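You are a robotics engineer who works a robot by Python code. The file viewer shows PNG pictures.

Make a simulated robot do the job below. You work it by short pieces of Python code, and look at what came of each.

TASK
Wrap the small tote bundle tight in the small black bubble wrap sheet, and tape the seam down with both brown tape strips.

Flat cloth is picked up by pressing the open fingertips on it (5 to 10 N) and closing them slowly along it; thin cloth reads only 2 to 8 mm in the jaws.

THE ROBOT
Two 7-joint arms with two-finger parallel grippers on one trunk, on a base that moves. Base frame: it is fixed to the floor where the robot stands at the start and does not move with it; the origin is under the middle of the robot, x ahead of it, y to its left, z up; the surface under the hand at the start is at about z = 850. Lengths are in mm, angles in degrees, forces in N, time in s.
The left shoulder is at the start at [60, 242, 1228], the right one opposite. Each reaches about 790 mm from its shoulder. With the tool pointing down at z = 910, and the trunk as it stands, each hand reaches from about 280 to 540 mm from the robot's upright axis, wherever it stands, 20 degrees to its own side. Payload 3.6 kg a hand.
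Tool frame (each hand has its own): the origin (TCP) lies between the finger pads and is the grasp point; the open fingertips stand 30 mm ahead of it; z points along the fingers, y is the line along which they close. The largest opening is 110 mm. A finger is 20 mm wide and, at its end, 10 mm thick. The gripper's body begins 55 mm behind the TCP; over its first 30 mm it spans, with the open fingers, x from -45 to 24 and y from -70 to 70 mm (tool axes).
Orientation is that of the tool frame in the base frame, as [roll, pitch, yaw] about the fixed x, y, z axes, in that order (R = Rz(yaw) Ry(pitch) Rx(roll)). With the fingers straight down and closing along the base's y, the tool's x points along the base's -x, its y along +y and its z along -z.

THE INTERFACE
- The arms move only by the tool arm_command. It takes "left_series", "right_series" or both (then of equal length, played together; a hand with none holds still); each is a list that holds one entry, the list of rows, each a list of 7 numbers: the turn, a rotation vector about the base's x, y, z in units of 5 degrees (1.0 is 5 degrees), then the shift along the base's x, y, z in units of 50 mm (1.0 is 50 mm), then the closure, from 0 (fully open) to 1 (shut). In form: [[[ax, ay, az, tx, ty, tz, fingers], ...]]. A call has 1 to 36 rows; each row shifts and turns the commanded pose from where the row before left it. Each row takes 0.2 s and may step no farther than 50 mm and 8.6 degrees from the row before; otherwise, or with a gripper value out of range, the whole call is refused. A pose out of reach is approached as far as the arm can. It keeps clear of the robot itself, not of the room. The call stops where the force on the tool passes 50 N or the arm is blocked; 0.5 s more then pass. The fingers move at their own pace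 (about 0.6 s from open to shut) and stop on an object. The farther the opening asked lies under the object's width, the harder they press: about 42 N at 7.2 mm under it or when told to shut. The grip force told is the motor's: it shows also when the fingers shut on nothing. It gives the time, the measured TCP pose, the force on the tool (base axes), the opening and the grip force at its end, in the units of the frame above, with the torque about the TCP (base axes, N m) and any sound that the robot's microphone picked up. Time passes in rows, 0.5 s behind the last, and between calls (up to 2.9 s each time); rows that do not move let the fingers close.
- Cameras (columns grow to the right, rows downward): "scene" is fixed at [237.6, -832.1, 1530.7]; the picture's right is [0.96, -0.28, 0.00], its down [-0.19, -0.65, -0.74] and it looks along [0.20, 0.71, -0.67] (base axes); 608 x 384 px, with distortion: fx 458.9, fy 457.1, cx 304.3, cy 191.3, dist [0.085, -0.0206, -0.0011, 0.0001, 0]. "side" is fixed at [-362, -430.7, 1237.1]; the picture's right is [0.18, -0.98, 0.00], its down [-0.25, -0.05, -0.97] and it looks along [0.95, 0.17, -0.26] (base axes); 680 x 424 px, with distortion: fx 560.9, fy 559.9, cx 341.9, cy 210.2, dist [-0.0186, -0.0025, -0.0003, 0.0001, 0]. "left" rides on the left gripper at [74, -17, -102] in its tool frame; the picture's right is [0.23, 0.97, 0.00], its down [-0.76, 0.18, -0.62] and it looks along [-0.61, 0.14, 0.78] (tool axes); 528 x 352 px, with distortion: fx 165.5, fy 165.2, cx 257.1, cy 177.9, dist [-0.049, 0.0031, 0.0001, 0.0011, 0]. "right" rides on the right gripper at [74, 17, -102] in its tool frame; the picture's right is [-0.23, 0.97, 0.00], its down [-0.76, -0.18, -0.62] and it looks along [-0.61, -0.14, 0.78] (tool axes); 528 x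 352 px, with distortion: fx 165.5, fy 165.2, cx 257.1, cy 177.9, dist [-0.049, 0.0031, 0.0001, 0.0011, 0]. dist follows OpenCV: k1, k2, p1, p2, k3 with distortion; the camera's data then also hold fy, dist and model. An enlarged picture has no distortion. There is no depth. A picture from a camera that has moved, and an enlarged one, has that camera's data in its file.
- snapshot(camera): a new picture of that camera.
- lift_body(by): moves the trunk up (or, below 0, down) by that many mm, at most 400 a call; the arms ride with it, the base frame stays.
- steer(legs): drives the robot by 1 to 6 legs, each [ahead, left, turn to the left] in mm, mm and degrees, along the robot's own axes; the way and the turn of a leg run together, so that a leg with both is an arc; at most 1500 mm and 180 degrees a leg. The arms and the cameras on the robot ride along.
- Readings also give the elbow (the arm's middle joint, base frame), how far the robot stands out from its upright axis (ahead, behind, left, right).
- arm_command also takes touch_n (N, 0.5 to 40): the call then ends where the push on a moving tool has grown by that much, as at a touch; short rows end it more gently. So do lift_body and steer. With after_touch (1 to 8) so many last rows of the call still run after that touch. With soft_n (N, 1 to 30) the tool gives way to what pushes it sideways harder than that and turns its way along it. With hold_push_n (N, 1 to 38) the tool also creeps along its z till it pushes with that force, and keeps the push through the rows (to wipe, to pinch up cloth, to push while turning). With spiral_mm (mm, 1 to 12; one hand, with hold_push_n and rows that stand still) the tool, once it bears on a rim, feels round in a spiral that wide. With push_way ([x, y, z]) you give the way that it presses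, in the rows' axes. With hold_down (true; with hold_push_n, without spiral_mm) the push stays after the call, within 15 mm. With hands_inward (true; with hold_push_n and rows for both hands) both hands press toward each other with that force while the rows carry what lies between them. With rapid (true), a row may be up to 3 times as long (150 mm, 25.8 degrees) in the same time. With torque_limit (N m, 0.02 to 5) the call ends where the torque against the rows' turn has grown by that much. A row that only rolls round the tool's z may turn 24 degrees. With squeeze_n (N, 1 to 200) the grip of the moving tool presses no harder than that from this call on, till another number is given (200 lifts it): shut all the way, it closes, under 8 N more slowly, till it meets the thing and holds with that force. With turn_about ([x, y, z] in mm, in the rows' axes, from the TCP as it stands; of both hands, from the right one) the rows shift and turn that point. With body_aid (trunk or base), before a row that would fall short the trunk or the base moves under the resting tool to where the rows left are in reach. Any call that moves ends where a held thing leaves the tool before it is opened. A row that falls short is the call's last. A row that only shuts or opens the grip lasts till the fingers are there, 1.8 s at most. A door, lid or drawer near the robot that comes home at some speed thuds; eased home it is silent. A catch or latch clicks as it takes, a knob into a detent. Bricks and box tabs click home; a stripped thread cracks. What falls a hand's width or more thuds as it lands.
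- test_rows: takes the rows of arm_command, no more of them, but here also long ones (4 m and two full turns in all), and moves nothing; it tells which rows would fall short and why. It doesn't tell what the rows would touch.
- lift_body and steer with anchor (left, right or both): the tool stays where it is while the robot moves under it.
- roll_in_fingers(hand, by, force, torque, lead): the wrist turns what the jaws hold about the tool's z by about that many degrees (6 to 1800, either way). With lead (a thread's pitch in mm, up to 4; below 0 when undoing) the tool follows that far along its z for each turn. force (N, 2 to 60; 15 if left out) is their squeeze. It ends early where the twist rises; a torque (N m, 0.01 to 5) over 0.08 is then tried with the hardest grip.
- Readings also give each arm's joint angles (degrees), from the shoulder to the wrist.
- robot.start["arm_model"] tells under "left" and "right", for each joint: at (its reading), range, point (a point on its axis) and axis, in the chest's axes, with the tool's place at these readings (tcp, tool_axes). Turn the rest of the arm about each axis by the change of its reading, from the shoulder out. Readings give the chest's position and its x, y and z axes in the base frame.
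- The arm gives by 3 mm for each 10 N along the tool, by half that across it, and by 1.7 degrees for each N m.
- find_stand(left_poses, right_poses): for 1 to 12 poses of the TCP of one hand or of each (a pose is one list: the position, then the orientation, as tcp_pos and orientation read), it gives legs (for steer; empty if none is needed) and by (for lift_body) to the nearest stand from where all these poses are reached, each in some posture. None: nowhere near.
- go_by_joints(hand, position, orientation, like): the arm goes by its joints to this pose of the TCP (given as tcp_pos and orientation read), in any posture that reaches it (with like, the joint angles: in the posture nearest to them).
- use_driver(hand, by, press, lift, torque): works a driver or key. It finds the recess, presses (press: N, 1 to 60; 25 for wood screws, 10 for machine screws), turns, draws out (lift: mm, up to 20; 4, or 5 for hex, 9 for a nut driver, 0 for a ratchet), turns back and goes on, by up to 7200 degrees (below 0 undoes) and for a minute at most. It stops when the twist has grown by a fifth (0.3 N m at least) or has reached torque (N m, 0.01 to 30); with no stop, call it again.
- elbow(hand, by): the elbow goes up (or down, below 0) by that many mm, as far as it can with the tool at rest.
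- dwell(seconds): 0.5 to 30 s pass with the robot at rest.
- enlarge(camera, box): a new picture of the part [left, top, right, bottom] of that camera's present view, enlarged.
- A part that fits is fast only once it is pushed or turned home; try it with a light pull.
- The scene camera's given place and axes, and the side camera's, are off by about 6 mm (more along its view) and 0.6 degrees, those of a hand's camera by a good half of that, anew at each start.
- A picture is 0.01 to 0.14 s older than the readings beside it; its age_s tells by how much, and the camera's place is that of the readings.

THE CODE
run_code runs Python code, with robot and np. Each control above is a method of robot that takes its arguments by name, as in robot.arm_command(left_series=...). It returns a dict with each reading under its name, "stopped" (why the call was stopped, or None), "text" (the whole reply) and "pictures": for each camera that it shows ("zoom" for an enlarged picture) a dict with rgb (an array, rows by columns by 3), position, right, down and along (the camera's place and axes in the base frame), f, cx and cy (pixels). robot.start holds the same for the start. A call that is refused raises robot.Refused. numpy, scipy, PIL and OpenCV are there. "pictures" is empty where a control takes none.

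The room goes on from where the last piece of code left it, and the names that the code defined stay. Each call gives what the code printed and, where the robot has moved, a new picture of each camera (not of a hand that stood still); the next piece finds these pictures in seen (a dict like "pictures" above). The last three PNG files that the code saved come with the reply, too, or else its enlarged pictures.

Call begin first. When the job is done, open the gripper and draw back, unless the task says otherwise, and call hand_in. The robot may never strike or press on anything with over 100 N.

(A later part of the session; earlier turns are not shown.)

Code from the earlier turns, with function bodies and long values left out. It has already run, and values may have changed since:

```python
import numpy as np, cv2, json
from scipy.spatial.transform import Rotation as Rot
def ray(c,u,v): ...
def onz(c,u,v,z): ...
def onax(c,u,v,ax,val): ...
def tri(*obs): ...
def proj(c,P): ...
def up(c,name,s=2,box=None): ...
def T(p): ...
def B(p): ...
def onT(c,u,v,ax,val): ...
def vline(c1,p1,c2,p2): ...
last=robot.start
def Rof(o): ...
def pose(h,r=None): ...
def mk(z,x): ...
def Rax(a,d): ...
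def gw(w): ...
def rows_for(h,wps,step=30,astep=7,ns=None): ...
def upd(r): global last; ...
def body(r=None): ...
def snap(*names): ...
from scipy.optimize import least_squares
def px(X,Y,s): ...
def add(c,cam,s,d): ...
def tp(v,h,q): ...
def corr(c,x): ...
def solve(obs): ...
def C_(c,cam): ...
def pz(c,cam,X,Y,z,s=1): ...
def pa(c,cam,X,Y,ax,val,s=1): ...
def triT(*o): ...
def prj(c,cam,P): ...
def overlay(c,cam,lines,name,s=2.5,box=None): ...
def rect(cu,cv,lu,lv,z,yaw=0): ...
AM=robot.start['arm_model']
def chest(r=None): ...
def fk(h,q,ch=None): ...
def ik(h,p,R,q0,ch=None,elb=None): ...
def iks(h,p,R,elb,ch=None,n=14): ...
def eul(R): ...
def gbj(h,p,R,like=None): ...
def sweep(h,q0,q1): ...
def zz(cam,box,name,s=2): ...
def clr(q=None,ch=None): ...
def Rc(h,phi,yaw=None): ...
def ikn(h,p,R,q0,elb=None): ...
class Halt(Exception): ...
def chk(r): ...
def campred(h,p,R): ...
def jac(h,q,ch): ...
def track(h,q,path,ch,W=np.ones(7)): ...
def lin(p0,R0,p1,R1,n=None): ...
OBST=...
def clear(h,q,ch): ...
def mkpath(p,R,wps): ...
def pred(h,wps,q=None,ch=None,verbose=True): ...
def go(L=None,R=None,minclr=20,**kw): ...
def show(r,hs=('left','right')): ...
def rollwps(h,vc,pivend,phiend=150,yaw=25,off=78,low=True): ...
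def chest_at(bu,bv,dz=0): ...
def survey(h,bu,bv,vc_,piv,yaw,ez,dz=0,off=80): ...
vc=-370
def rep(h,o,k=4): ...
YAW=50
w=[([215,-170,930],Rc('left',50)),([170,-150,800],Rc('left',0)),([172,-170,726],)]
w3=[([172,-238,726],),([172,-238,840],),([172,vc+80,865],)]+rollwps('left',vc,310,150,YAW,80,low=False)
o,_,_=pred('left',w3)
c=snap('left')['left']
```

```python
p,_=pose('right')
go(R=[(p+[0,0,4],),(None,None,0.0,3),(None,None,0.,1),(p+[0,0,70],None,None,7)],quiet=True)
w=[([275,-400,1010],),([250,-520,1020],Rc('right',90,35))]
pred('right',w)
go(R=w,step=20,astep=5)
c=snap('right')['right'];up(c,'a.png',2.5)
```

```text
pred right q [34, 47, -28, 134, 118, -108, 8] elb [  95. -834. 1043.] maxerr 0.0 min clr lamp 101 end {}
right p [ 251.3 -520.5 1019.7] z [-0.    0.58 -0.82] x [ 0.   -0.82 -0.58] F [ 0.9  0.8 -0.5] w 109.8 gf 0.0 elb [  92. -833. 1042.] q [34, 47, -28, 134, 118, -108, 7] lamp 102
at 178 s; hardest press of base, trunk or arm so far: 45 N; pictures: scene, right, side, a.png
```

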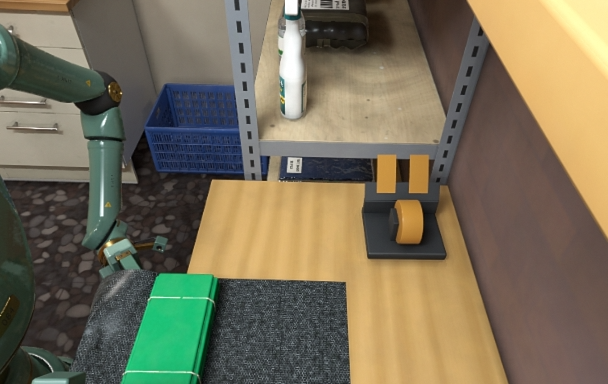

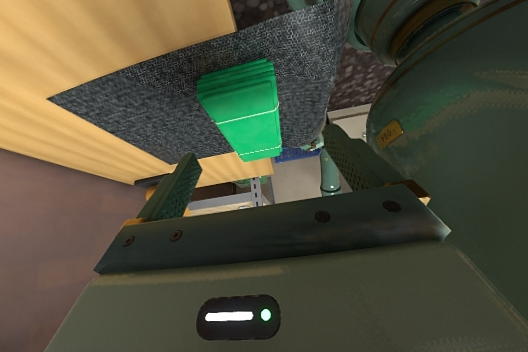

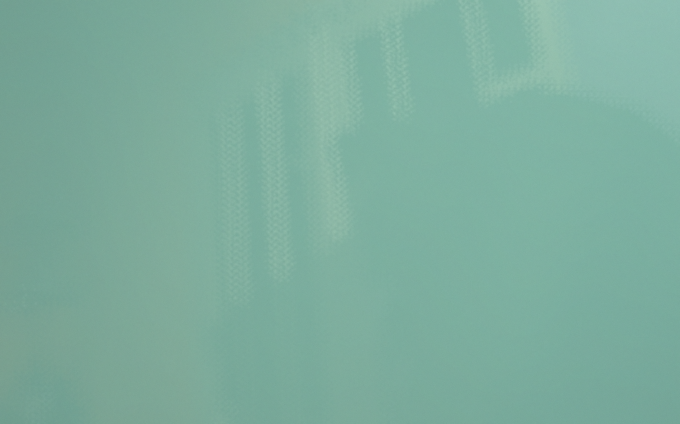

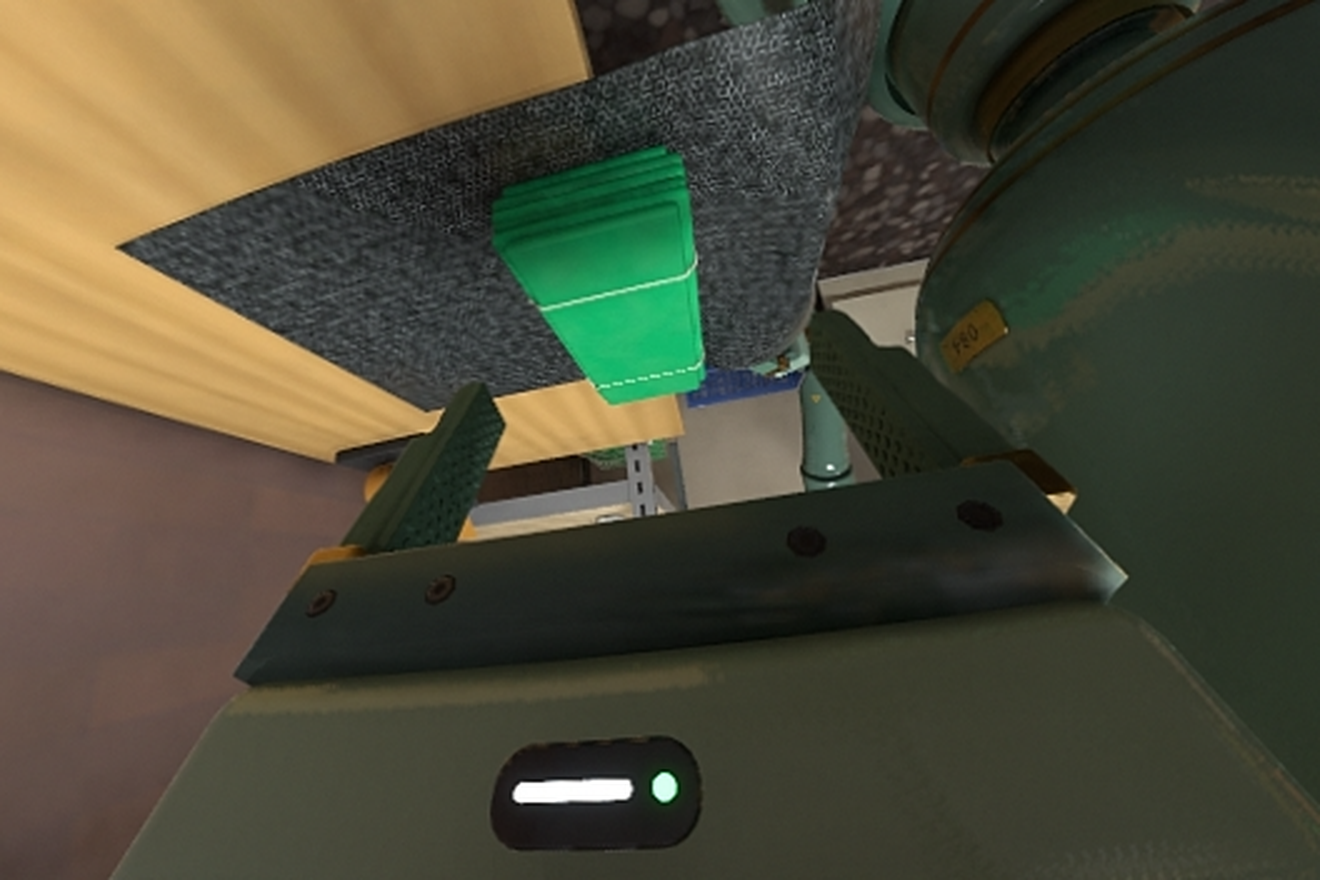

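```python
go(L=[([172,-240,845],)],step=8)
zz('right',[170,0,380,180],'a.png',1.8)
go(L=[([172,-285,862],)],step=8)
zz('right',[170,0,380,180],'b.png',1.8)
zz('scene',[50,220,290,384],'c.png',1.6)
```

```text
left p [ 171.7 -238.7  845.4] z [ 0.64 -0.77 -0.  ] x [ 0.77  0.64 -0.  ] F [-0.1  0.3 -0.2] w 110.2 gf 0.2 elb [  31.  113. 1048.] q [28, 57, -102, 110, 50, 60, -143] table 119
left p [ 172.6 -286.   863.1] z [ 0.64 -0.77 -0.  ] x [ 0.77  0.64 -0.  ] F [-0.3  0.6  0.6] w 110.2 gf 0.1 elb [  34.   98. 1029.] q [26, 53, -98, 114, 59, 54, -152] table 119
at 183 s; hardest press of base, trunk or arm so far: 45 N; pictures: scene, left, side, a.png, b.png, c.png
```

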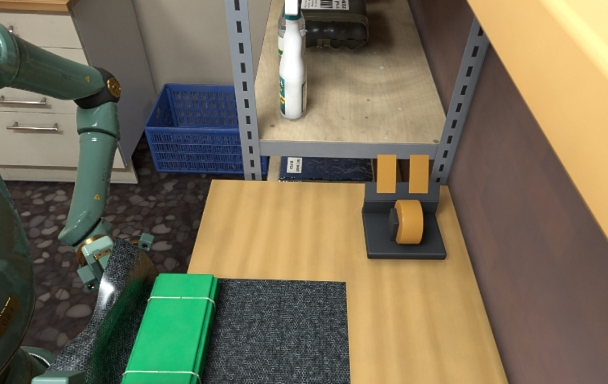

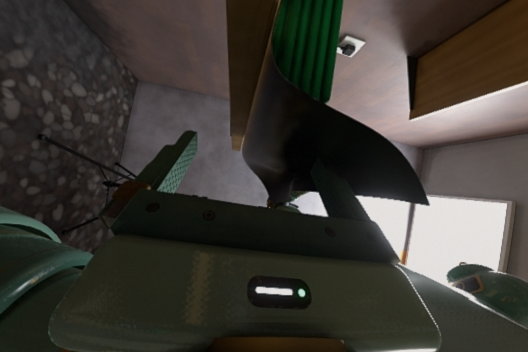

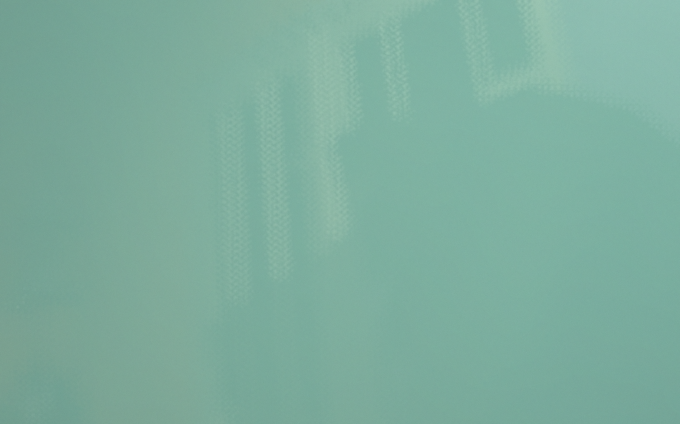

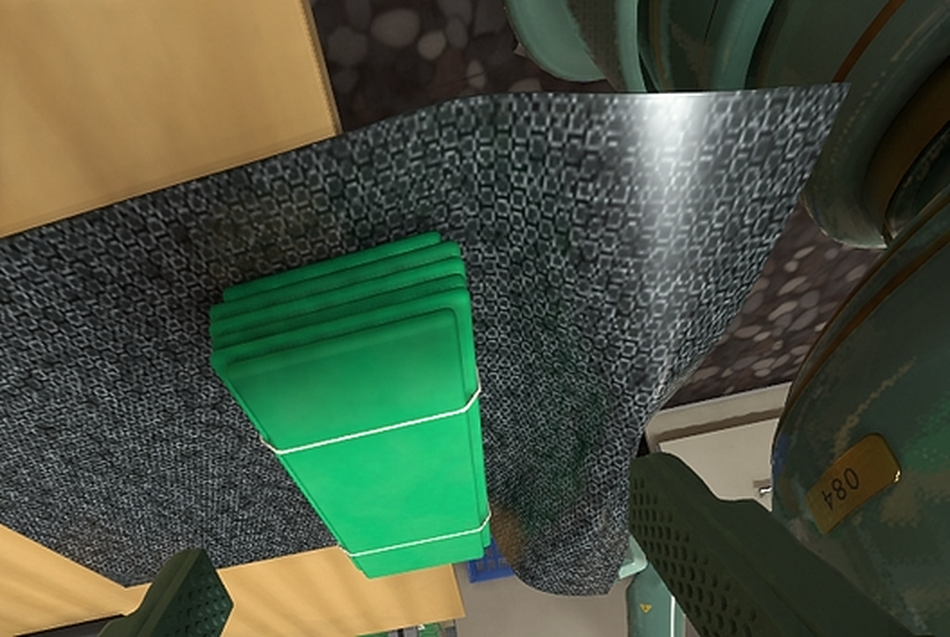

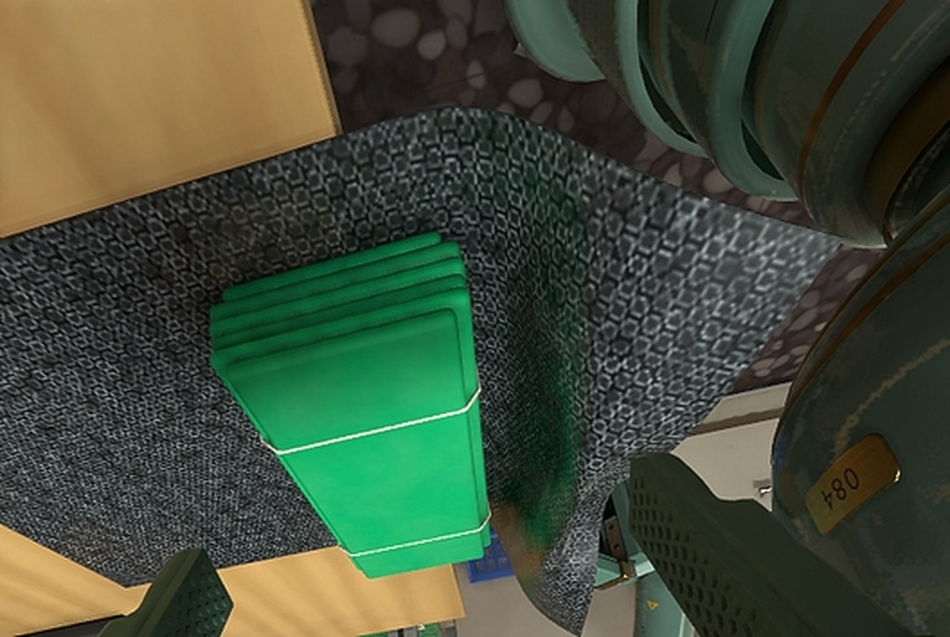

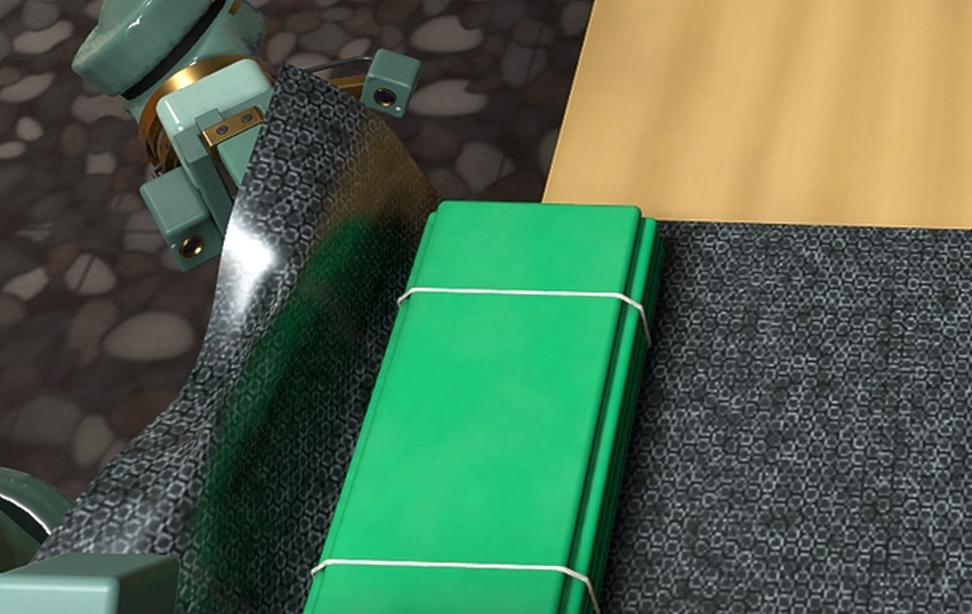

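```python
wa=[([225,-580,940],Rc('right',50)),([180,-600,810],Rc('right',0)),([182,-570,765],)]
wb=[([182,-502,765],),([172,-500,845],),([172,-455,862],)]+rollwps('right',vc,310,150,YAW,80,low=False)
o,_,_=pred('right',wa);rep('right',o,3)
o2,_,_=pred('right',wb,o[-1][0]);rep('right',o2,4)
for ez in (1080,1120):
    q,e,el=ik('right',*pose('right'),np.array(last['right_joint angles']),None,ez)
    o,_,_=pred('right',wa,q);o2,_,_=pred('right',wb,o[-1][0]);rep('right',o2,8)
```

```text
pred right q [-12, -16, 42, 85, 127, -115, -171] elb [-108. -548.  931.] maxerr 0.0 min clr table 94 end {}
    [  25.   47.  -21.  137.  112. -105.   -1.] [  64. -836. 1027.] 0.0 ('lamp', 103.47105972479503)
    [ -4.  39.   0. 140.  99. -93. -35.] [ -46. -814.  985.] 0.0 ('lamp', 141.38798065915023)
    [-20.  25.  14. 135. 102. -83. -77.] [-133. -754.  965.] 0.0 ('table', 128.02266875788476)
    [ -27.    9.   19.  126.  107.  -80. -118.] [-180. -677.  957.] 0.0 ('table', 97.89792119980146)
    [ -27.    1.   23.  110.  123.  -85. -155.] [-183. -631.  952.] 0.0 ('table', 97.95918402083282)
    [ -17.  -11.   35.   91.  131. -108. -170.] [-135. -573.  934.] 0.0 ('table', 113.10733408840457)
    [ -12.  -16.   42.   85.  127. -115. -171.] [-108. -548.  931.] 0.0 ('table', 118.09153130845814)
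 pred right q [52, 10, -32, 46, 151, -139, 18] elb [ 208. -654. 1030.] maxerr 5.6 min clr table 65 end {'table': 65}
    [ -11.  -21.   44.   86.  124. -117. -171.] [-103. -525.  936.] 0.0 ('table', 118.09152739654405)
    [ -21.  -23.   30.  100.  120. -104. -172.] [-146. -507.  956.] 1.3 ('table', 112.97617639959932)
    [ -32.  -23.   15.  115.  113.  -89. -172.] [-192. -502.  982.] 1.5 ('table', 117.39477165099652)
    [ -26.  -21.    9.  125.   92.  -84. -142.] [-166. -506.  965.] 0.0 ('table', 83.74299752938865)
    [ -13.  -13.    2.  136.   77. -104.  -80.] [-108. -545.  931.] 0.0 ('table', 113.38739247942763)
    [   9.    1.   -4.  126.   96. -126.  -25.] [   8. -617.  916.] 0.0 ('table', 135.6875687284837)
    [  27.   12.  -14.  103.  118. -130.    4.] [ 104. -672.  951.] 0.0 ('table', 105.31317316602912)
    [  44.   13.  -25.   70.  139. -133.   15.] [ 175. -675. 1000.] 0.0 ('table', 98.9131432633427)
    [  52.   10.  -32.   46.  151. -139.   18.] [ 208. -654. 1030.] 0.0 ('table', 64.78286779792847)
 pred right q [-13, -15, 41, 85, 127, -114, -172] elb [-112. -552.  931.] maxerr 0.0 min clr lamp 42 end {}
 pred right q [52, 10, -32, 46, 151, -139, 18] elb [ 208. -654. 1030.] maxerr 5.6 min clr table 65 end {'table': 65}
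    [ -12.  -20.   42.   86.  124. -116. -172.] [-107. -528.  935.] 0.0 ('table', 118.0915148035246)
    [ -32.  -23.   15.  115.  113.  -89. -172.] [-192. -502.  982.] 1.5 ('table', 117.39477669529145)
    [ -13.  -13.    2.  136.   77. -104.  -80.] [-108. -545.  931.] 0.0 ('table', 113.38739247942982)
    [  27.   12.  -14.  103.  118. -130.    4.] [ 104. -672.  951.] 0.0 ('table', 105.3131733137904)
    [  52.   10.  -32.   46.  151. -139.   18.] [ 208. -654. 1030.] 0.0 ('table', 64.78286779792893)
 pred right q [-12, -16, 42, 85, 127, -115, -171] elb [-108. -548.  931.] maxerr 4.0 min clr lamp 6 end {}
 pred right q [52, 10, -32, 46, 151, -139, 18] elb [ 208. -654. 1030.] maxerr 5.6 min clr table 65 end {'table': 65}
    [ -11.  -21.   44.   86.  124. -117. -171.] [-103. -525.  936.] 0.0 ('table', 118.09152739486058)
    [ -32.  -23.   15.  115.  113.  -89. -172.] [-192. -502.  982.] 1.5 ('table', 117.39477164824856)
    [ -13.  -13.    2.  136.   77. -104.  -80.] [-108. -545.  931.] 0.0 ('table', 113.3873924794278)
    [  27.   12.  -14.  103.  118. -130.    4.] [ 104. -672.  951.] 0.0 ('table', 105.31317316582326)
    [  52.   10.  -32.   46.  151. -139.   18.] [ 208. -654. 1030.] 0.0 ('table', 64.78286779792847)
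at 183 s; hardest press of base, trunk or arm so far: 45 N; pictures: none, as the robot has not moved
```

```python
ch=chest()
def summ(h,o):
    lo,hi=np.array(AM[h]['range']).T;Q=np.array([x[0] for x in o]);E=np.array([x[1] for x in o]);cs=[clear(h,q,chest()) for q in Q]
    print('   margin',np.minimum(Q-lo,hi-Q).min(0).round(0),'err',round(max(x[2] for x in o),1),{k:round(min(c[k] for c in cs)) for k in ('shelf','lamp','table')},'end',Q[-1].round(0),E[-1].round(0))
for q0 in ([24,46,-105,72,30,82,-128],[0,40,-60,80,5,65,-110],[-22,29,-20,79,-33,61,-83],[8,37,-76,87,-116,-53,76]):
    q,e,el=ik('right',np.array([182,-570,765.]),Rc('right',0),np.array(q0,float));print(q.round(0),el.round(0))
    o2,_,_=pred('right',wb,q,verbose=False);summ('right',o2)
for wa_ in ([([185,-590,950],),([170,-600,800],),([182,-570,765],Rc('right',0))],[([185,-600,950],Rc('right',90,50)),([170,-640,800],),([182,-640,765],Rc('right',0)),([182,-570,765],)]):
    o,_,_=pred('right',wa_,verbose=False);summ('right',o);rep('right',o,4);o2,_,_=pred('right',wb,o[-1][0],verbose=False);summ('right',o2)
```

```text
[  27.   52. -104.   85.   35.   75. -130.] [  36. -843. 1024.]
   margin [61. 40.  7.  9.  0. 43.  1.] err 0.0 {'shelf': 536, 'lamp': 64, 'table': 65} end [  60.   17.  -60.   46.  164. -121.    2.] [ 222. -684. 1059.]
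[  -2.   49.  -59.   85.    9.   59. -107.] [ -51. -835. 1004.]
   margin [52. 39. 88.  8.  3. 40. 55.] err 0.0 {'shelf': 536, 'lamp': 103, 'table': 65} end [  59.   16.  -55.   46.  161. -124.    5.] [ 219. -680. 1053.]
[-20.  33. -22.  85. -33.  57. -76.] [-129. -776.  976.]
   margin [38. 40. 63.  8.  0. 43. 96.] err 0.0 {'shelf': 536, 'lamp': 68, 'table': 65} end [  60.   17.  -60.   46.  164. -121.    2.] [ 223. -684. 1059.]
[  11.   52.  -79.   85. -122.  -65.   97.] [ -11. -844. 1014.]
   margin [69. 40. 19.  8.  0. 43. 79.] err 1.6 {'shelf': 536, 'lamp': 62, 'table': 65} end [  60.   17.  -60.   46.  164. -121.    2.] [ 222. -684. 1059.]
   margin [ 34.   6. 104.   4.  37.  47.   1.] err 0.0 {'shelf': 600, 'lamp': 62, 'table': 53} end [ -11.  -17.   43.   85.  127. -117. -170.] [-106. -545.  931.]
    [  28.   49.  -24.  136.  116. -106.    4.] [  70. -844. 1039.] 0.0 ('lamp', 91.74497272997073)
    [ -5.  56.  -4. 140. 110. -97. -17.] [ -39. -872. 1048.] 0.0 ('lamp', 62.22719085352361)
    [-14.  45.  -5. 130.  98. -95. -32.] [ -82. -834. 1008.] 0.0 ('table', 97.00398315971992)
    [-20.  35.  -3. 121.  88. -88. -53.] [-119. -791.  983.] 0.0 ('table', 59.244526843582065)
    [-29.  23.   4. 120.  83. -70. -91.] [-176. -738.  977.] 0.0 ('table', 81.70639612011126)
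    [ -32.   14.    8.  111.  101.  -59. -138.] [-197. -695.  973.] 0.0 ('table', 102.31799837862496)
    [ -24.   -3.   22.   95.  122.  -85. -170.] [-168. -608.  945.] 0.0 ('table', 113.69180845121812)
    [ -11.  -17.   43.   85.  127. -117. -170.] [-106. -545.  931.] 0.0 ('table', 118.09152039484442)
   margin [ 34.   0. 104.   8.  13.  25.   0.] err 5.6 {'shelf': 536, 'lamp': 265, 'table': 65} end [  52.   10.  -32.   46.  151. -139.   18.] [ 208. -654. 1030.]
   margin [ 41.   8. 105.   8.  28.  47.   0.] err 0.0 {'shelf': 604, 'lamp': 82, 'table': 51} end [ -13.  -15.   41.   85.  127. -114. -172.] [-112. -551.  931.]
    [  26.   49.  -22.  135.  117. -105.    2.] [  65. -843. 1036.] 0.0 ('lamp', 93.71935895031424)
    [ -9.  50.   3. 134. 120. -95. -28.] [ -55. -856. 1028.] 0.0 ('lamp', 84.09276510754296)
    [-19.  42.   8. 123. 118. -97. -46.] [-104. -826. 1006.] 0.0 ('table', 95.37598805501139)
    [-18.  34.   6. 107. 114. -98. -62.] [-113. -793.  982.] 0.0 ('table', 51.49666379687564)
    [-24.  19.  18. 108. 108. -93. -94.] [-156. -726.  961.] 0.0 ('table', 77.29479424065849)
    [ -24.    7.   26.  102.  114.  -91. -130.] [-166. -665.  948.] 0.0 ('table', 101.40339051104522)
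    [ -19.    1.   32.   88.  129.  -99. -162.] [-144. -635.  935.] 0.0 ('table', 117.06378637360575)
    [ -12.  -12.   41.   83.  130. -115. -170.] [-111. -570.  927.] 0.0 ('table', 118.09153524617014)
    [ -13.  -15.   41.   85.  127. -114. -172.] [-112. -551.  931.] 0.0 ('table', 118.09153492065917)
   margin [ 34.   0. 104.   8.  13.  25.   0.] err 5.6 {'shelf': 536, 'lamp': 265, 'table': 65} end [  52.   10.  -32.   46.  151. -139.   18.] [ 208. -654. 1030.]
at 183 s; hardest press of base, trunk or arm so far: 45 N; pictures: none, as the robot has not moved
```

```python
GP=np.array([[x,y,z] for x,y,z in [(10,65,30),(-10,65,30),(10,-65,30),(-10,-65,30),(24,70,-55),(24,-70,-55),(-24,70,-55),(-24,-70,-55),(-50,20,-60),(-50,-20,-60),(95,35,-110),(95,-35,-110),(65,35,-85),(65,-35,-85)]],float)
def hand_pts(p,R): return p+GP@R.T
def sweep2(h,q0,q1,n=9):
    for t in np.linspace(0,1,n):
        q=np.array(q0)*(1-t)+np.array(q1)*t;a,b,pts=fk(h,q);H=hand_pts(a,b);c=clear(h,q,chest())
        print(round(t,2),'tcp',a.round(0),'hand',H.min(0).round(0),H.max(0).round(0),'elb',pts[3].round(0),'wr',pts[5].round(0),{k:round(v) for k,v in c.items() if v<100})
wa=[([185,-600,960],Rc('right',85,45)),([165,-660,850],Rc('right',75,50))]
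o,_,_=pred('right',wa);summ('right',o)
qT,e,el=ik('right',np.array([160,-620,775.]),Rc('right',0),np.array([-2,49,-59,85,9,59,-107.]));print(qT.round(0))
sweep2('right',o[-1][0],qT)
qT2,e,el=ik('right',np.array([160,-620,775.]),Rc('right',0),np.array([11,52,-79,85,-122,-65,97.]));print(qT2.round(0))
sweep2('right',o[-1][0],qT2)
```

```text
pred right q [-27, 31, 19, 117, 117, -97, -73] elb [-154. -784.  993.] maxerr 0.0 min clr lamp 77 end {}
   margin [ 39.  54. 125.   6.  47.  59.  99.] err 0.0 {'shelf': 606, 'lamp': 77, 'table': 103} end [-27.  31.  19. 117. 117. -97. -73.] [-154. -784.  993.]
[  -6.   56.  -58.   85.    8.   67. -108.]
0.0 tcp [ 165. -660.  850.] hand [  83. -805.  807.] [ 235. -631.  929.] elb [-154. -784.  993.] wr [ 133. -806.  968.] {}
0.12 tcp [ 201. -651.  813.] hand [ 115. -799.  767.] [ 272. -616.  893.] elb [-139. -794.  993.] wr [ 145. -783.  938.] {'table': 65}
0.25 tcp [ 230. -650.  779.] hand [ 141. -796.  726.] [ 302. -613.  859.] elb [-124. -804.  994.] wr [ 149. -762.  909.] {'table': 39}
0.38 tcp [ 251. -652.  753.] hand [ 160. -793.  692.] [ 323. -618.  840.] elb [-110. -813.  997.] wr [ 146. -745.  881.] {'table': 30}
0.5 tcp [ 264. -653.  739.] hand [ 172. -788.  671.] [ 331. -624.  831.] elb [ -98. -822. 1001.] wr [ 135. -733.  853.] {'table': 33}
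0.62 tcp [ 263. -648.  738.] hand [ 176. -781.  666.] [ 324. -625.  829.] elb [ -86. -831. 1006.] wr [ 117. -728.  828.] {'table': 46}
0.75 tcp [ 247. -637.  746.] hand [ 168. -776.  674.] [ 298. -609.  832.] elb [ -76. -840. 1013.] wr [  94. -732.  806.] {'table': 70}
0.88 tcp [ 212. -625.  759.] hand [ 132. -770.  690.] [ 250. -593.  837.] elb [ -67. -850. 1022.] wr [  67. -744.  788.] {'lamp': 93}
1.0 tcp [ 160. -620.  775.] hand [  83. -765.  705.] [ 187. -591.  845.] elb [ -59. -859. 1031.] wr [  38. -765.  775.] {'lamp': 81}
[   8.   58.  -79.   85. -121.  -73.  102.]
0.0 tcp [ 165. -660.  850.] hand [  83. -805.  807.] [ 235. -631.  929.] elb [-154. -784.  993.] wr [ 133. -806.  968.] {}
0.12 tcp [ 162. -692.  765.] hand [  87. -828.  734.] [ 231. -662.  841.] elb [-131. -795.  990.] wr [ 152. -773.  937.] {'table': 67}
0.25 tcp [ 168. -746.  717.] hand [  92. -845.  684.] [ 240. -691.  829.] elb [-110. -805.  990.] wr [ 160. -742.  907.] {'table': 51}
0.38 tcp [ 194. -798.  710.] hand [ 101. -844.  658.] [ 262. -724.  849.] elb [ -90. -815.  992.] wr [ 158. -718.  878.] {'table': 45}
0.5 tcp [ 236. -824.  735.] hand [ 109. -859.  667.] [ 301. -745.  862.] elb [ -72. -825.  997.] wr [ 145. -703.  850.] {'table': 41}
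0.62 tcp [ 275. -804.  773.] hand [ 129. -835.  702.] [ 329. -728.  862.] elb [ -56. -835. 1005.] wr [ 125. -699.  824.] {'table': 41}
0.75 tcp [ 286. -744.  800.] hand [ 159. -822.  727.] [ 320. -681.  874.] elb [ -43. -845. 1014.] wr [  99. -709.  802.] {'table': 54}
0.88 tcp [ 249. -670.  801.] hand [ 171. -798.  724.] [ 288. -641.  869.] elb [ -31. -856. 1026.] wr [  70. -731.  785.] {'lamp': 86, 'table': 87}
1.0 tcp [ 160. -620.  775.] hand [  83. -765.  705.] [ 187. -591.  845.] elb [ -22. -866. 1040.] wr [  38. -766.  775.] {'lamp': 71}
at 183 s; hardest press of base, trunk or arm so far: 45 N; pictures: none, as the robot has not moved
```

```python
def ik_e(h,p,R,q0,ax,val,ch=None):
    lo,hi=np.array(AM[h]['range']).T
    def f(q):
        a,b,pts=fk(h,q,ch)
        return np.r_[a-p,np.degrees(Rot.from_matrix(b@R.T).as_rotvec())*2,0.05*(pts[3][ax]-val),0.004*(q-q0)]
    s=least_squares(f,np.clip(q0,lo+1,hi-1),bounds=(lo,hi));return s.x,np.linalg.norm(s.fun[:6]),fk(h,s.x,ch)[2][3]
wa=[([180,-590,950],Rc('right',85,40)),([150,-590,850],Rc('right',80,45))]
o,_,_=pred('right',wa);summ('right',o)
for eu in (-60,-20):
    q=o[-1][0];print('elbow u',eu)
    pathR=lin(*wa[-1],[160,-600,775],Rc('right',0),10);Q=[]
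    for i,(p,R) in enumerate(pathR):
        q,e,el=ik_e('right',p,R,q,0,eu);Q.append(q);print(i,q.round(0),round(e,1),el.round(0),round(clear('right',q,chest())['lamp']))
```

```text
pred right q [-28, 31, 7, 129, 99, -90, -58] elb [-157. -781.  992.] maxerr 0.0 min clr lamp 78 end {}
   margin [ 38.  54. 123.   3.  48.  58. 114.] err 0.0 {'shelf': 600, 'lamp': 78, 'table': 103} end [-28.  31.   7. 129.  99. -90. -58.] [-157. -781.  992.]
elbow u -60
0 [-21.  72. -26. 128.  89. -28. -74.] 0.0 [ -60. -908. 1117.] 22
1 [-21.  72. -30. 127.  88. -17. -87.] 0.0 [ -60. -909. 1120.] 21
2 [ -20.   72.  -35.  124.  106.   -7. -118.] 0.0 [ -60. -908. 1117.] 22
3 [ -25.   68.  -31.  121.  150.   -8. -172.] 0.2 [ -80. -899. 1102.] 31
4 [ -34.   57.  -19.  117.  142.  -17. -172.] 0.6 [-125. -873. 1074.] 57
5 [ -37.   44.   -9.  113.  136.  -30. -172.] 0.9 [-168. -829. 1042.] 106
6 [ -37.   28.    1.  107.  132.  -48. -172.] 0.8 [-199. -763. 1006.] 179
7 [ -10.  -23.   55.  101.  123. -131. -141.] 0.3 [-102. -516.  938.] 299
8 [  -6.  -23.   60.   94.  129. -139. -146.] 0.2 [ -83. -517.  934.] 315
9 [  -1.  -22.   66.   87.  137. -150. -147.] 0.0 [ -60. -521.  930.] 315
elbow u -20
0 [  2.  79. -54. 128.  86. -17. -73.] 0.0 [ -21. -917. 1143.] 13
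1 [  5.  79. -61. 127.  82.  -6. -82.] 0.0 [ -20. -917. 1142.] 13
2 [  7.  78. -67. 124.  64.   5. -78.] 0.0 [ -20. -915. 1136.] 15
3 [  8.  76. -71. 121.  61.  14. -88.] 0.0 [ -20. -912. 1127.] 18
4 [  9.  74. -75. 117.  55.  24. -94.] 0.0 [ -20. -908. 1115.] 22
5 [   9.   72.  -78.  113.   48.   33. -100.] 0.0 [ -20. -902. 1102.] 28
6 [   9.   68.  -80.  107.   42.   43. -105.] 0.0 [ -20. -895. 1086.] 35
7 [   9.   65.  -81.  101.   35.   52. -110.] 0.0 [ -20. -886. 1070.] 45
8 [   9.   61.  -81.   94.   28.   61. -115.] 0.0 [ -20. -875. 1052.] 59
9 [   9.   57.  -80.   87.   21.   70. -120.] 0.0 [ -20. -862. 1034.] 77
at 183 s; hardest press of base, trunk or arm so far: 45 N; pictures: none, as the robot has not moved
```

```python
wrr=np.array([40,-735,780.]);Ra=Rc('right',70,50)
wa=[([175,-590,960],Rc('right',85,40)),([130,-590,860],Rc('right',80,45)),(wrr+190*Ra[:,2],Ra)]
o,_,_=pred('right',wa);summ('right',o)
Hs=np.concatenate([hand_pts(p,R) for p,R in mkpath(*pose('right'),wa)]);print('hand max u below 865',Hs[Hs[:,2]<865][:,0].max())
q=o[-1][0];Q=[q]
for phi,eu in ((70,-40),(45,-30),(20,-40),(0,-50)):
    R=Rc('right',phi)
    q0={70:[0,50,-50,90,80,-10,-70],45:[0,50,-60,90,40,25,-80],20:[0,50,-60,90,20,45,-100],0:[0,50,-60,90,10,60,-105]}[phi]
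    q,e,el=ik_e('right',wrr+190*R[:,2],R,np.array(q0,float),0,eu);print(phi,q.round(0),round(e,1),el.round(0));sweep2('right',Q[-1],q,4);Q.append(q)
```

```text
pred right q [-28, 10, 11, 89, 99, -81, -117] elb [-181. -676.  958.] maxerr 0.0 min clr lamp 71 end {}
   margin [ 32.  33. 124.   2.  48.  59.  55.] err 0.0 {'shelf': 603, 'lamp': 71, 'table': 115} end [ -28.   10.   11.   89.   99.  -81. -117.] [-181. -676.  958.]
hand max u below 865 207.6541726627961
70 [  -3.   55.  -63.   89.  164.  -23. -168.] 0.1 [ -51. -856. 1027.]
0.0 tcp [  82. -589.  665.] hand [  -2. -735.  618.] [ 152. -560.  744.] elb [-181. -676.  958.] wr [  40. -735.  780.] {}
0.33 tcp [ 145. -524.  713.] hand [  60. -666.  658.] [ 212. -491.  790.] elb [-132. -742.  958.] wr [  94. -693.  783.] {}
0.67 tcp [ 135. -515.  713.] hand [  51. -657.  659.] [ 203. -481.  788.] elb [ -86. -802.  981.] wr [  86. -686.  780.] {}
1.0 tcp [  82. -589.  665.] hand [  -2. -735.  618.] [ 152. -560.  744.] elb [ -51. -856. 1027.] wr [  40. -735.  780.] {'lamp': 85}
45 [  5.  57. -74.  89.  22.  33. -68.] 0.0 [ -30. -860. 1031.]
0.0 tcp [  82. -589.  665.] hand [  -2. -735.  618.] [ 152. -560.  744.] elb [ -51. -856. 1027.] wr [  40. -735.  780.] {'lamp': 85}
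0.33 tcp [  87. -630.  628.] hand [   1. -773.  576.] [ 157. -599.  708.] elb [ -44. -857. 1028.] wr [  40. -734.  780.] {'lamp': 83}
0.67 tcp [ 128. -635.  643.] hand [  37. -776.  581.] [ 198. -607.  733.] elb [ -37. -859. 1030.] wr [  40. -734.  780.] {'lamp': 81}
1.0 tcp [ 126. -589.  694.] hand [  39. -735.  629.] [ 191. -560.  781.] elb [ -30. -860. 1031.] wr [  40. -735.  780.] {'lamp': 79}
20 [  1.  56. -69.  89.  22.  49. -95.] 0.0 [ -40. -858. 1029.]
0.0 tcp [ 126. -589.  694.] hand [  39. -735.  629.] [ 191. -560.  781.] elb [ -30. -860. 1031.] wr [  40. -735.  780.] {'lamp': 79}
0.33 tcp [ 136. -587.  708.] hand [  52. -733.  640.] [ 196. -558.  796.] elb [ -33. -860. 1031.] wr [  40. -735.  780.] {'lamp': 80}
0.67 tcp [ 146. -587.  723.] hand [  65. -733.  653.] [ 200. -558.  810.] elb [ -37. -859. 1030.] wr [  40. -735.  780.] {'lamp': 81}
1.0 tcp [ 155. -589.  738.] hand [  76. -735.  668.] [ 202. -560.  822.] elb [ -40. -858. 1029.] wr [  40. -735.  780.] {'lamp': 82}
0 [  -2.   55.  -64.   89.   14.   63. -113.] 0.0 [ -50. -856. 1027.]
0.0 tcp [ 155. -589.  738.] hand [  76. -735.  668.] [ 202. -560.  822.] elb [ -40. -858. 1029.] wr [  40. -735.  780.] {'lamp': 82}
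0.33 tcp [ 158. -589.  752.] hand [  79. -734.  683.] [ 199. -559.  833.] elb [ -43. -858. 1029.] wr [  40. -735.  780.] {'lamp': 83}
0.67 tcp [ 161. -589.  766.] hand [  82. -734.  698.] [ 195. -559.  842.] elb [ -47. -857. 1028.] wr [  40. -735.  780.] {'lamp': 84}
1.0 tcp [ 162. -589.  780.] hand [  85. -735.  710.] [ 189. -560.  850.] elb [ -50. -856. 1027.] wr [  40. -735.  780.] {'lamp': 85}
at 183 s; hardest press of base, trunk or arm so far: 45 N; pictures: none, as the robot has not moved
```

```python
go(R=wa,test=True,step=45,astep=8)
go(R=wa[:1],step=15,astep=4)
go(R=wa[1:2],step=15,astep=4)
go(R=wa[2:],step=15,astep=4)
sweep2('right',last['right_joint angles'],Q[2],7)
```

```text
every row is in reach
right p [ 175.9 -592.1  959.6] z [ 0.07  0.65 -0.76] x [ 0.06 -0.76 -0.64] F [-0.4  0.6  0.3] w 109.8 gf 0.1 elb [ -79. -854. 1035.] q [-16, 50, 8, 142, 111, -96, -26] lamp 83
right p [ 129.5 -589.1  859.8] z [ 0.12  0.71 -0.7 ] x [ 0.12 -0.71 -0.7 ] F [ 0.7 -0.2 -0.1] w 109.8 gf 0.0 elb [-180. -772.  996.] q [-32, 28, 11, 133, 100, -93, -58] table 125
right p [  80.4 -588.8  664.1] z [ 0.22  0.77 -0.6 ] x [ 0.27 -0.64 -0.72] F [ 0.3  0.1 -0.3] w 109.8 gf 0.0 elb [-181. -670.  956.] q [-28, 9, 12, 89, 99, -83, -118] table 166
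0.0 tcp [  82. -590.  664.] hand [  -3. -736.  616.] [ 152. -561.  743.] elb [-181. -670.  956.] wr [  39. -736.  779.] {}
0.17 tcp [ 130. -579.  645.] hand [  46. -724.  596.] [ 201. -551.  726.] elb [-150. -705.  950.] wr [  85. -704.  782.] {}
0.33 tcp [ 168. -574.  637.] hand [  80. -715.  583.] [ 239. -547.  719.] elb [-120. -739.  952.] wr [ 108. -678.  784.] {'table': 99}
0.5 tcp [ 191. -571.  639.] hand [ 101. -710.  579.] [ 263. -544.  726.] elb [ -91. -772.  961.] wr [ 110. -665.  783.] {'table': 94}
0.67 tcp [ 195. -570.  651.] hand [ 103. -710.  586.] [ 264. -542.  742.] elb [ -66. -803.  978.] wr [  96. -669.  779.] {}
0.83 tcp [ 173. -574.  669.] hand [  83. -718.  602.] [ 240. -544.  760.] elb [ -45. -833. 1001.] wr [  72. -693.  777.] {}
1.0 tcp [ 126. -590.  693.] hand [  39. -736.  628.] [ 191. -561.  781.] elb [ -30. -861. 1031.] wr [  40. -736.  780.] {'lamp': 79}
at 190 s; hardest press of base, trunk or arm so far: 45 N; pictures: scene, right, side
```

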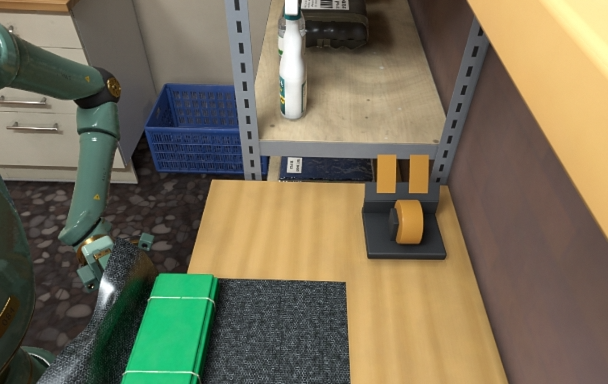

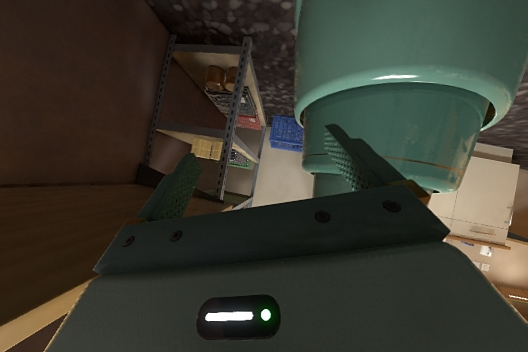

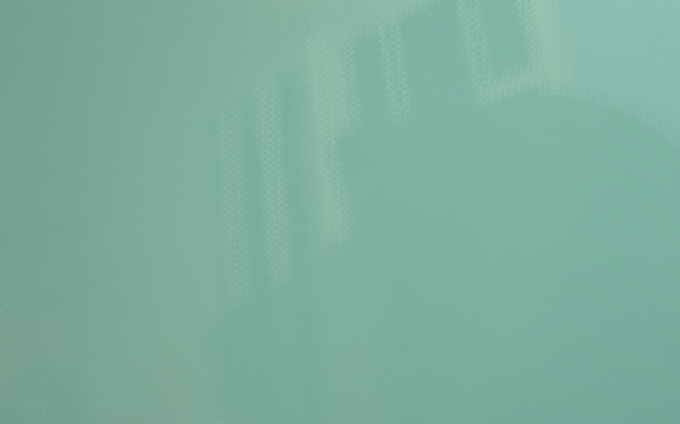

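```python
R=Rc('right',45)
chk(gbj('right',wrr+190*R[:,2],R,Q[2]))
w=[([170,-589,765],Rc('right',0))]
o,_,_=pred('right',w);o2,_,_=pred('right',wb,o[-1][0],verbose=False);summ('right',o2)
go(R=w,step=15,astep=4)
c=snap('right')['right']
overlay(c,'right',[[[184,-508,832]],[[170,-508,832]],[[198,-508,832]],[[256,-508,850]]],'a.png',2)
```

```text
right p [ 126.4 -589.9  694.1] z [ 0.45  0.77 -0.45] x [ 0.54 -0.64 -0.54] F [ 0.6 -0.  -0.4] w 109.8 gf 0.0 elb [ -32. -859. 1031.] q [4, 56, -74, 89, 21, 33, -67] lamp 81
 pred right q [-5, 51, -57, 84, 7, 63, -106] elb [ -60. -841. 1012.] maxerr 0.0 min clr lamp 81 end {}
   margin [53. 39. 89.  9.  2. 40. 58.] err 0.0 {'shelf': 536, 'lamp': 106, 'table': 65} end [  59.   16.  -56.   45.  162. -124.    4.] [ 220. -679. 1056.]
right p [ 170.8 -589.3  765.6] z [0.64 0.77 0.  ] x [ 0.77 -0.64 -0.  ] F [ 0.5 -0.5 -0.9] w 109.8 gf 0.0 elb [ -61. -835. 1012.] q [-5, 50, -56, 84, 5, 62, -106] lamp 107
at 196 s; hardest press of base, trunk or arm so far: 45 N; pictures: scene, right, side, a.png
```

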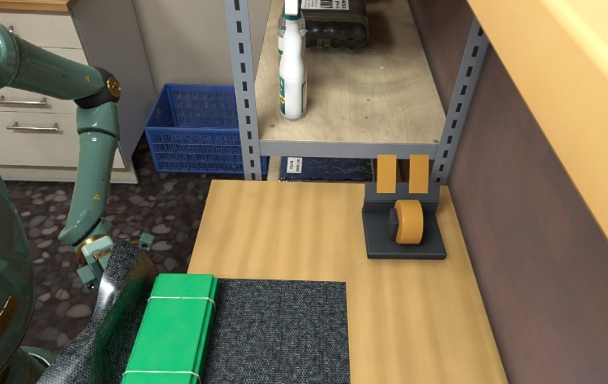

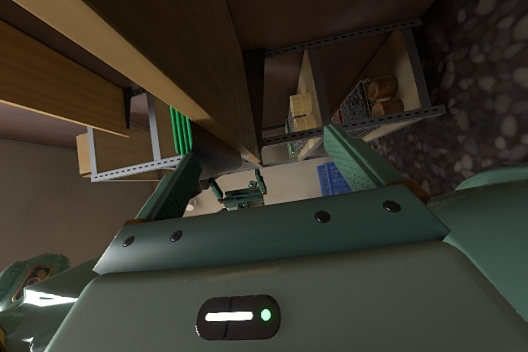

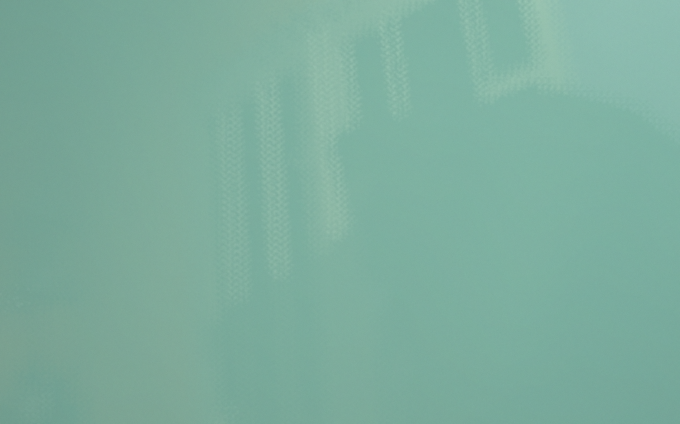

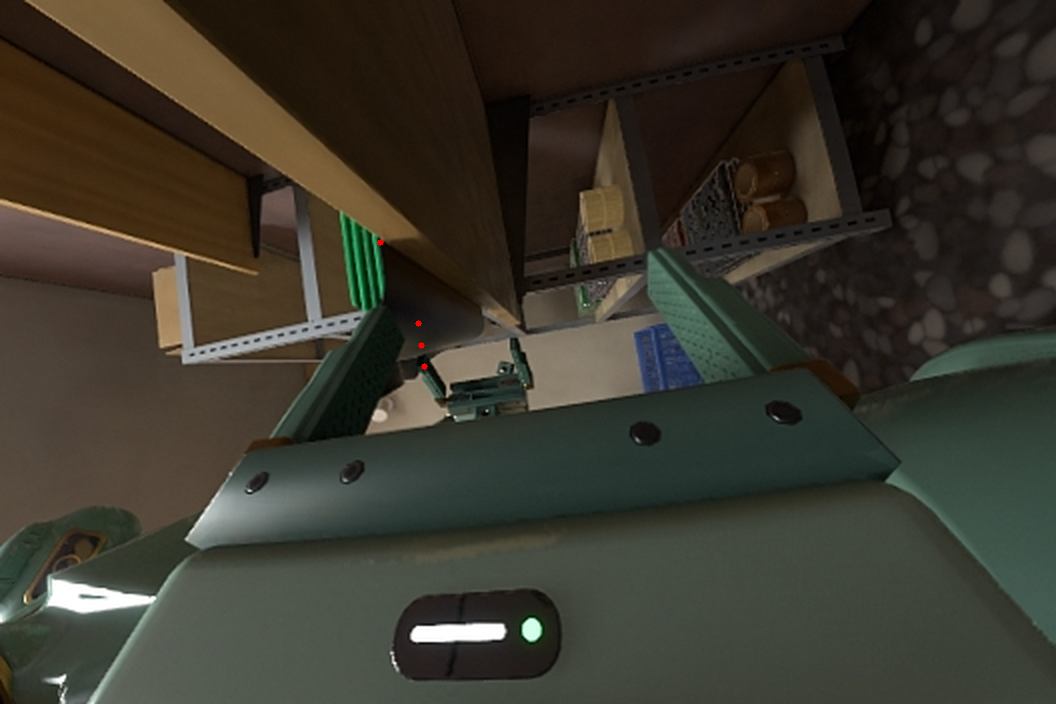

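```python
go(R=[([176,-500,765],),([172,-500,845],),([172,-454,863],)],step=9)
zs=zz('scene',[50,220,290,384],'c.png',1.6)
cR_=snap('right')['right'];up(cR_,'a.png',1.8)
cL_=snap('left')['left'];up(cL_,'b.png',1.8)
```

```text
right p [ 171.3 -452.2  861.4] z [0.64 0.77 0.  ] x [ 0.77 -0.64 -0.  ] F [ 0.1  0.1 -0.8] w 109.8 gf 0.1 elb [-101. -812.  989.] q [-14, 43, -48, 114, 21, 26, -112] table 121
at 201 s; hardest press of base, trunk or arm so far: 45 N; pictures: scene, right, side, c.png, a.png, b.png
```

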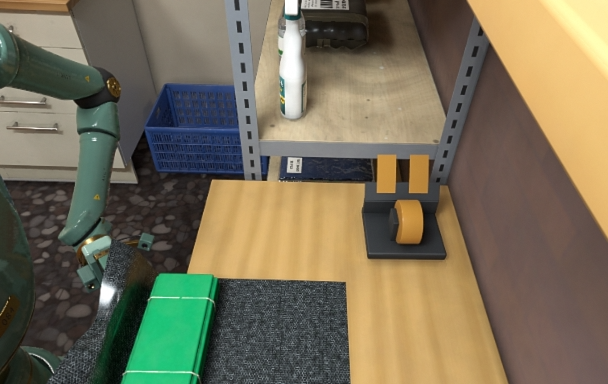

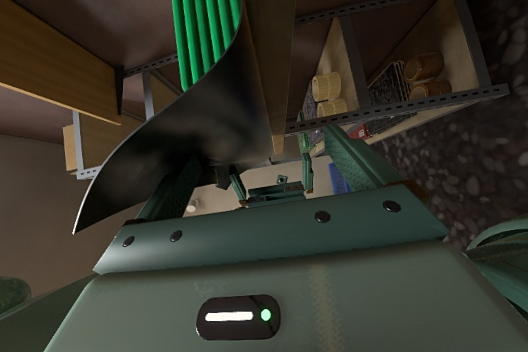

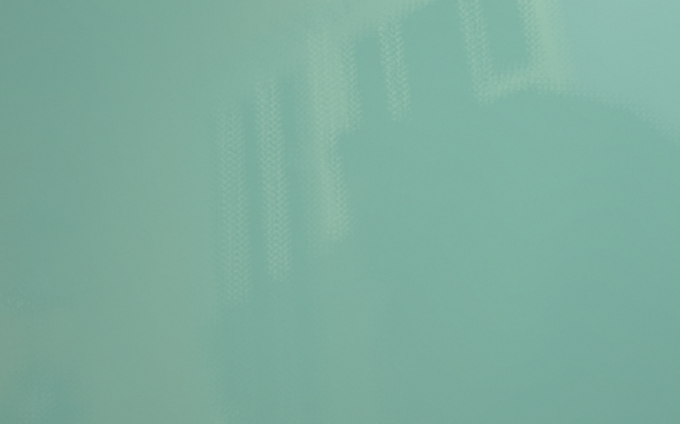

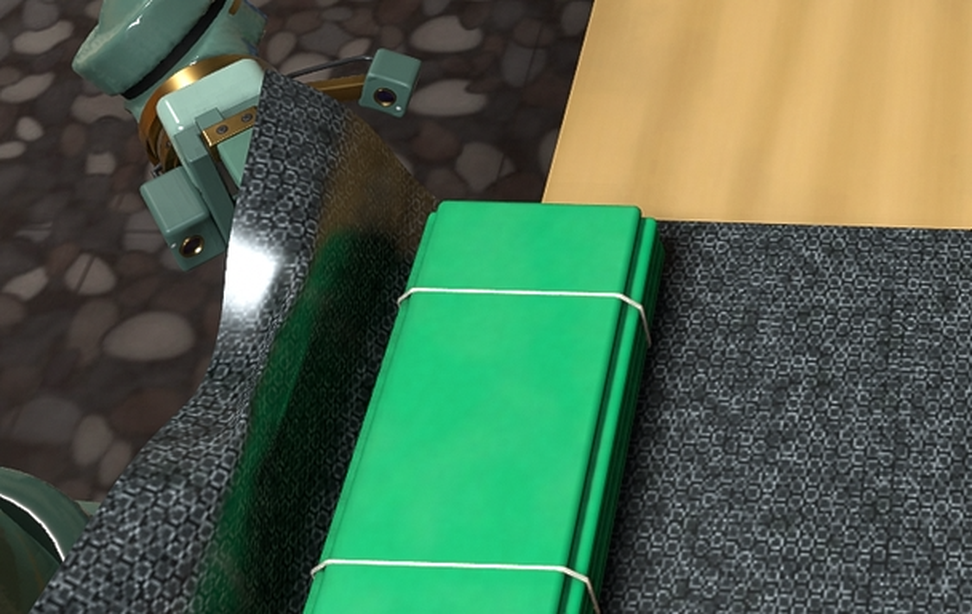

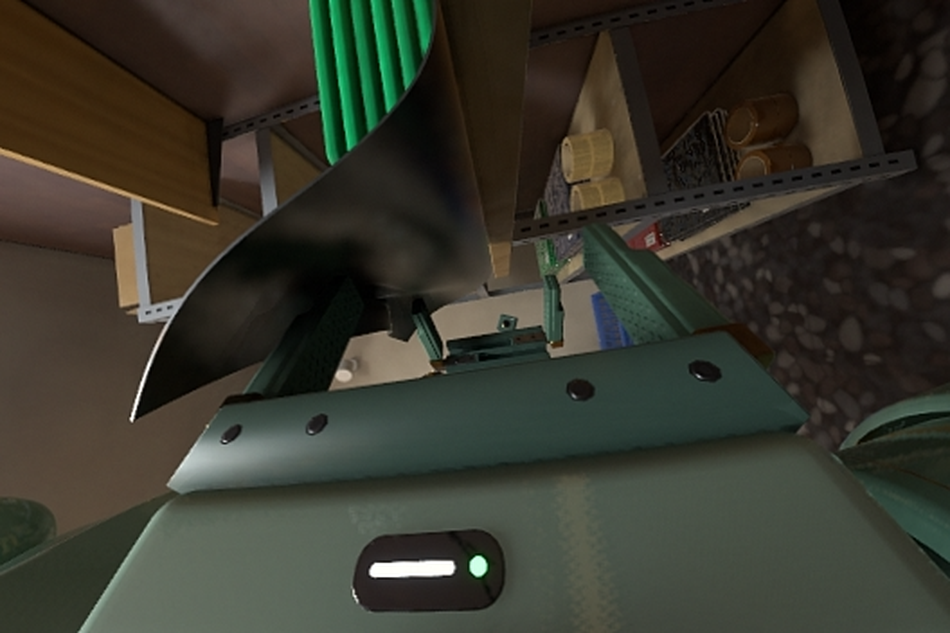

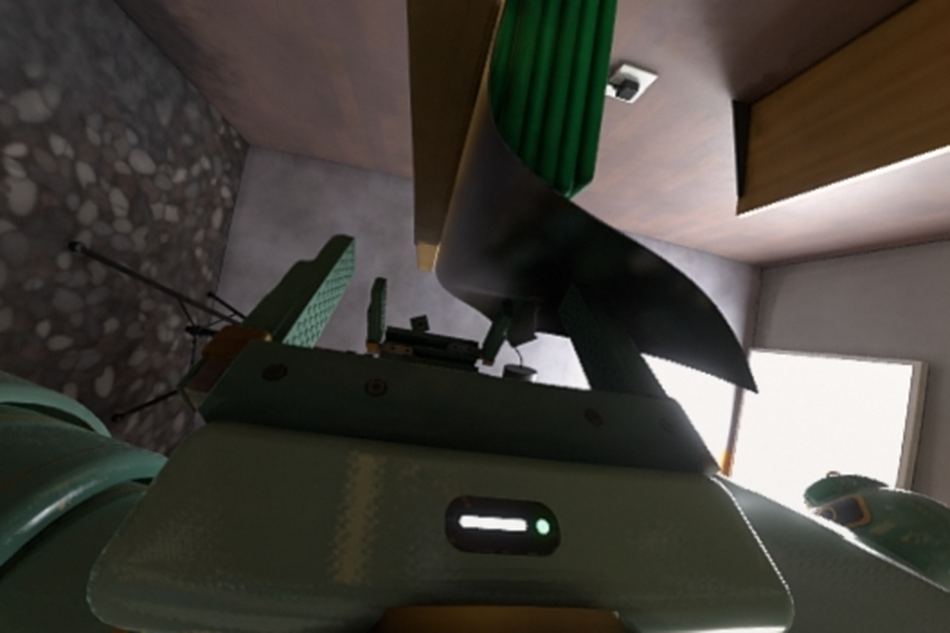

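```python
OFF=87
def both(wf,**kw): return go(L=wf('left',1),R=wf('right',-1),**kw)
both(lambda h,s:[([176,vc+s*OFF,877],Rc(h,0),gw(78),5),([223,vc+s*OFF,877],)],step=5)
zs=zz('scene',[50,220,290,384],'c.png',1.6)
cR_=snap('right')['right'];up(cR_,'a.png',1.8)
cL_=snap('left')['left'];up(cL_,'b.png',1.8)
```

```text
left p [ 222.4 -283.8  876.5] z [ 0.65 -0.76  0.  ] x [0.76 0.65 0.  ] F [ 0.6  0.3 -0.2] w 77.8 gf 0.0 elb [  53.  100. 1036.] q [33, 53, -97, 114, 64, 49, -148] table 73
right p [ 222.9 -457.   876.3] z [ 0.65  0.76 -0.01] x [ 0.76 -0.65  0.01] F [-0.3 -0.6 -0.1] w 77.5 gf 0.1 elb [ -69. -813.  987.] q [-7, 43, -46, 114, 25, 19, -106] table 73
at 205 s; hardest press of base, trunk or arm so far: 45 N; pictures: scene, right, left, side, c.png, a.png, b.png
```

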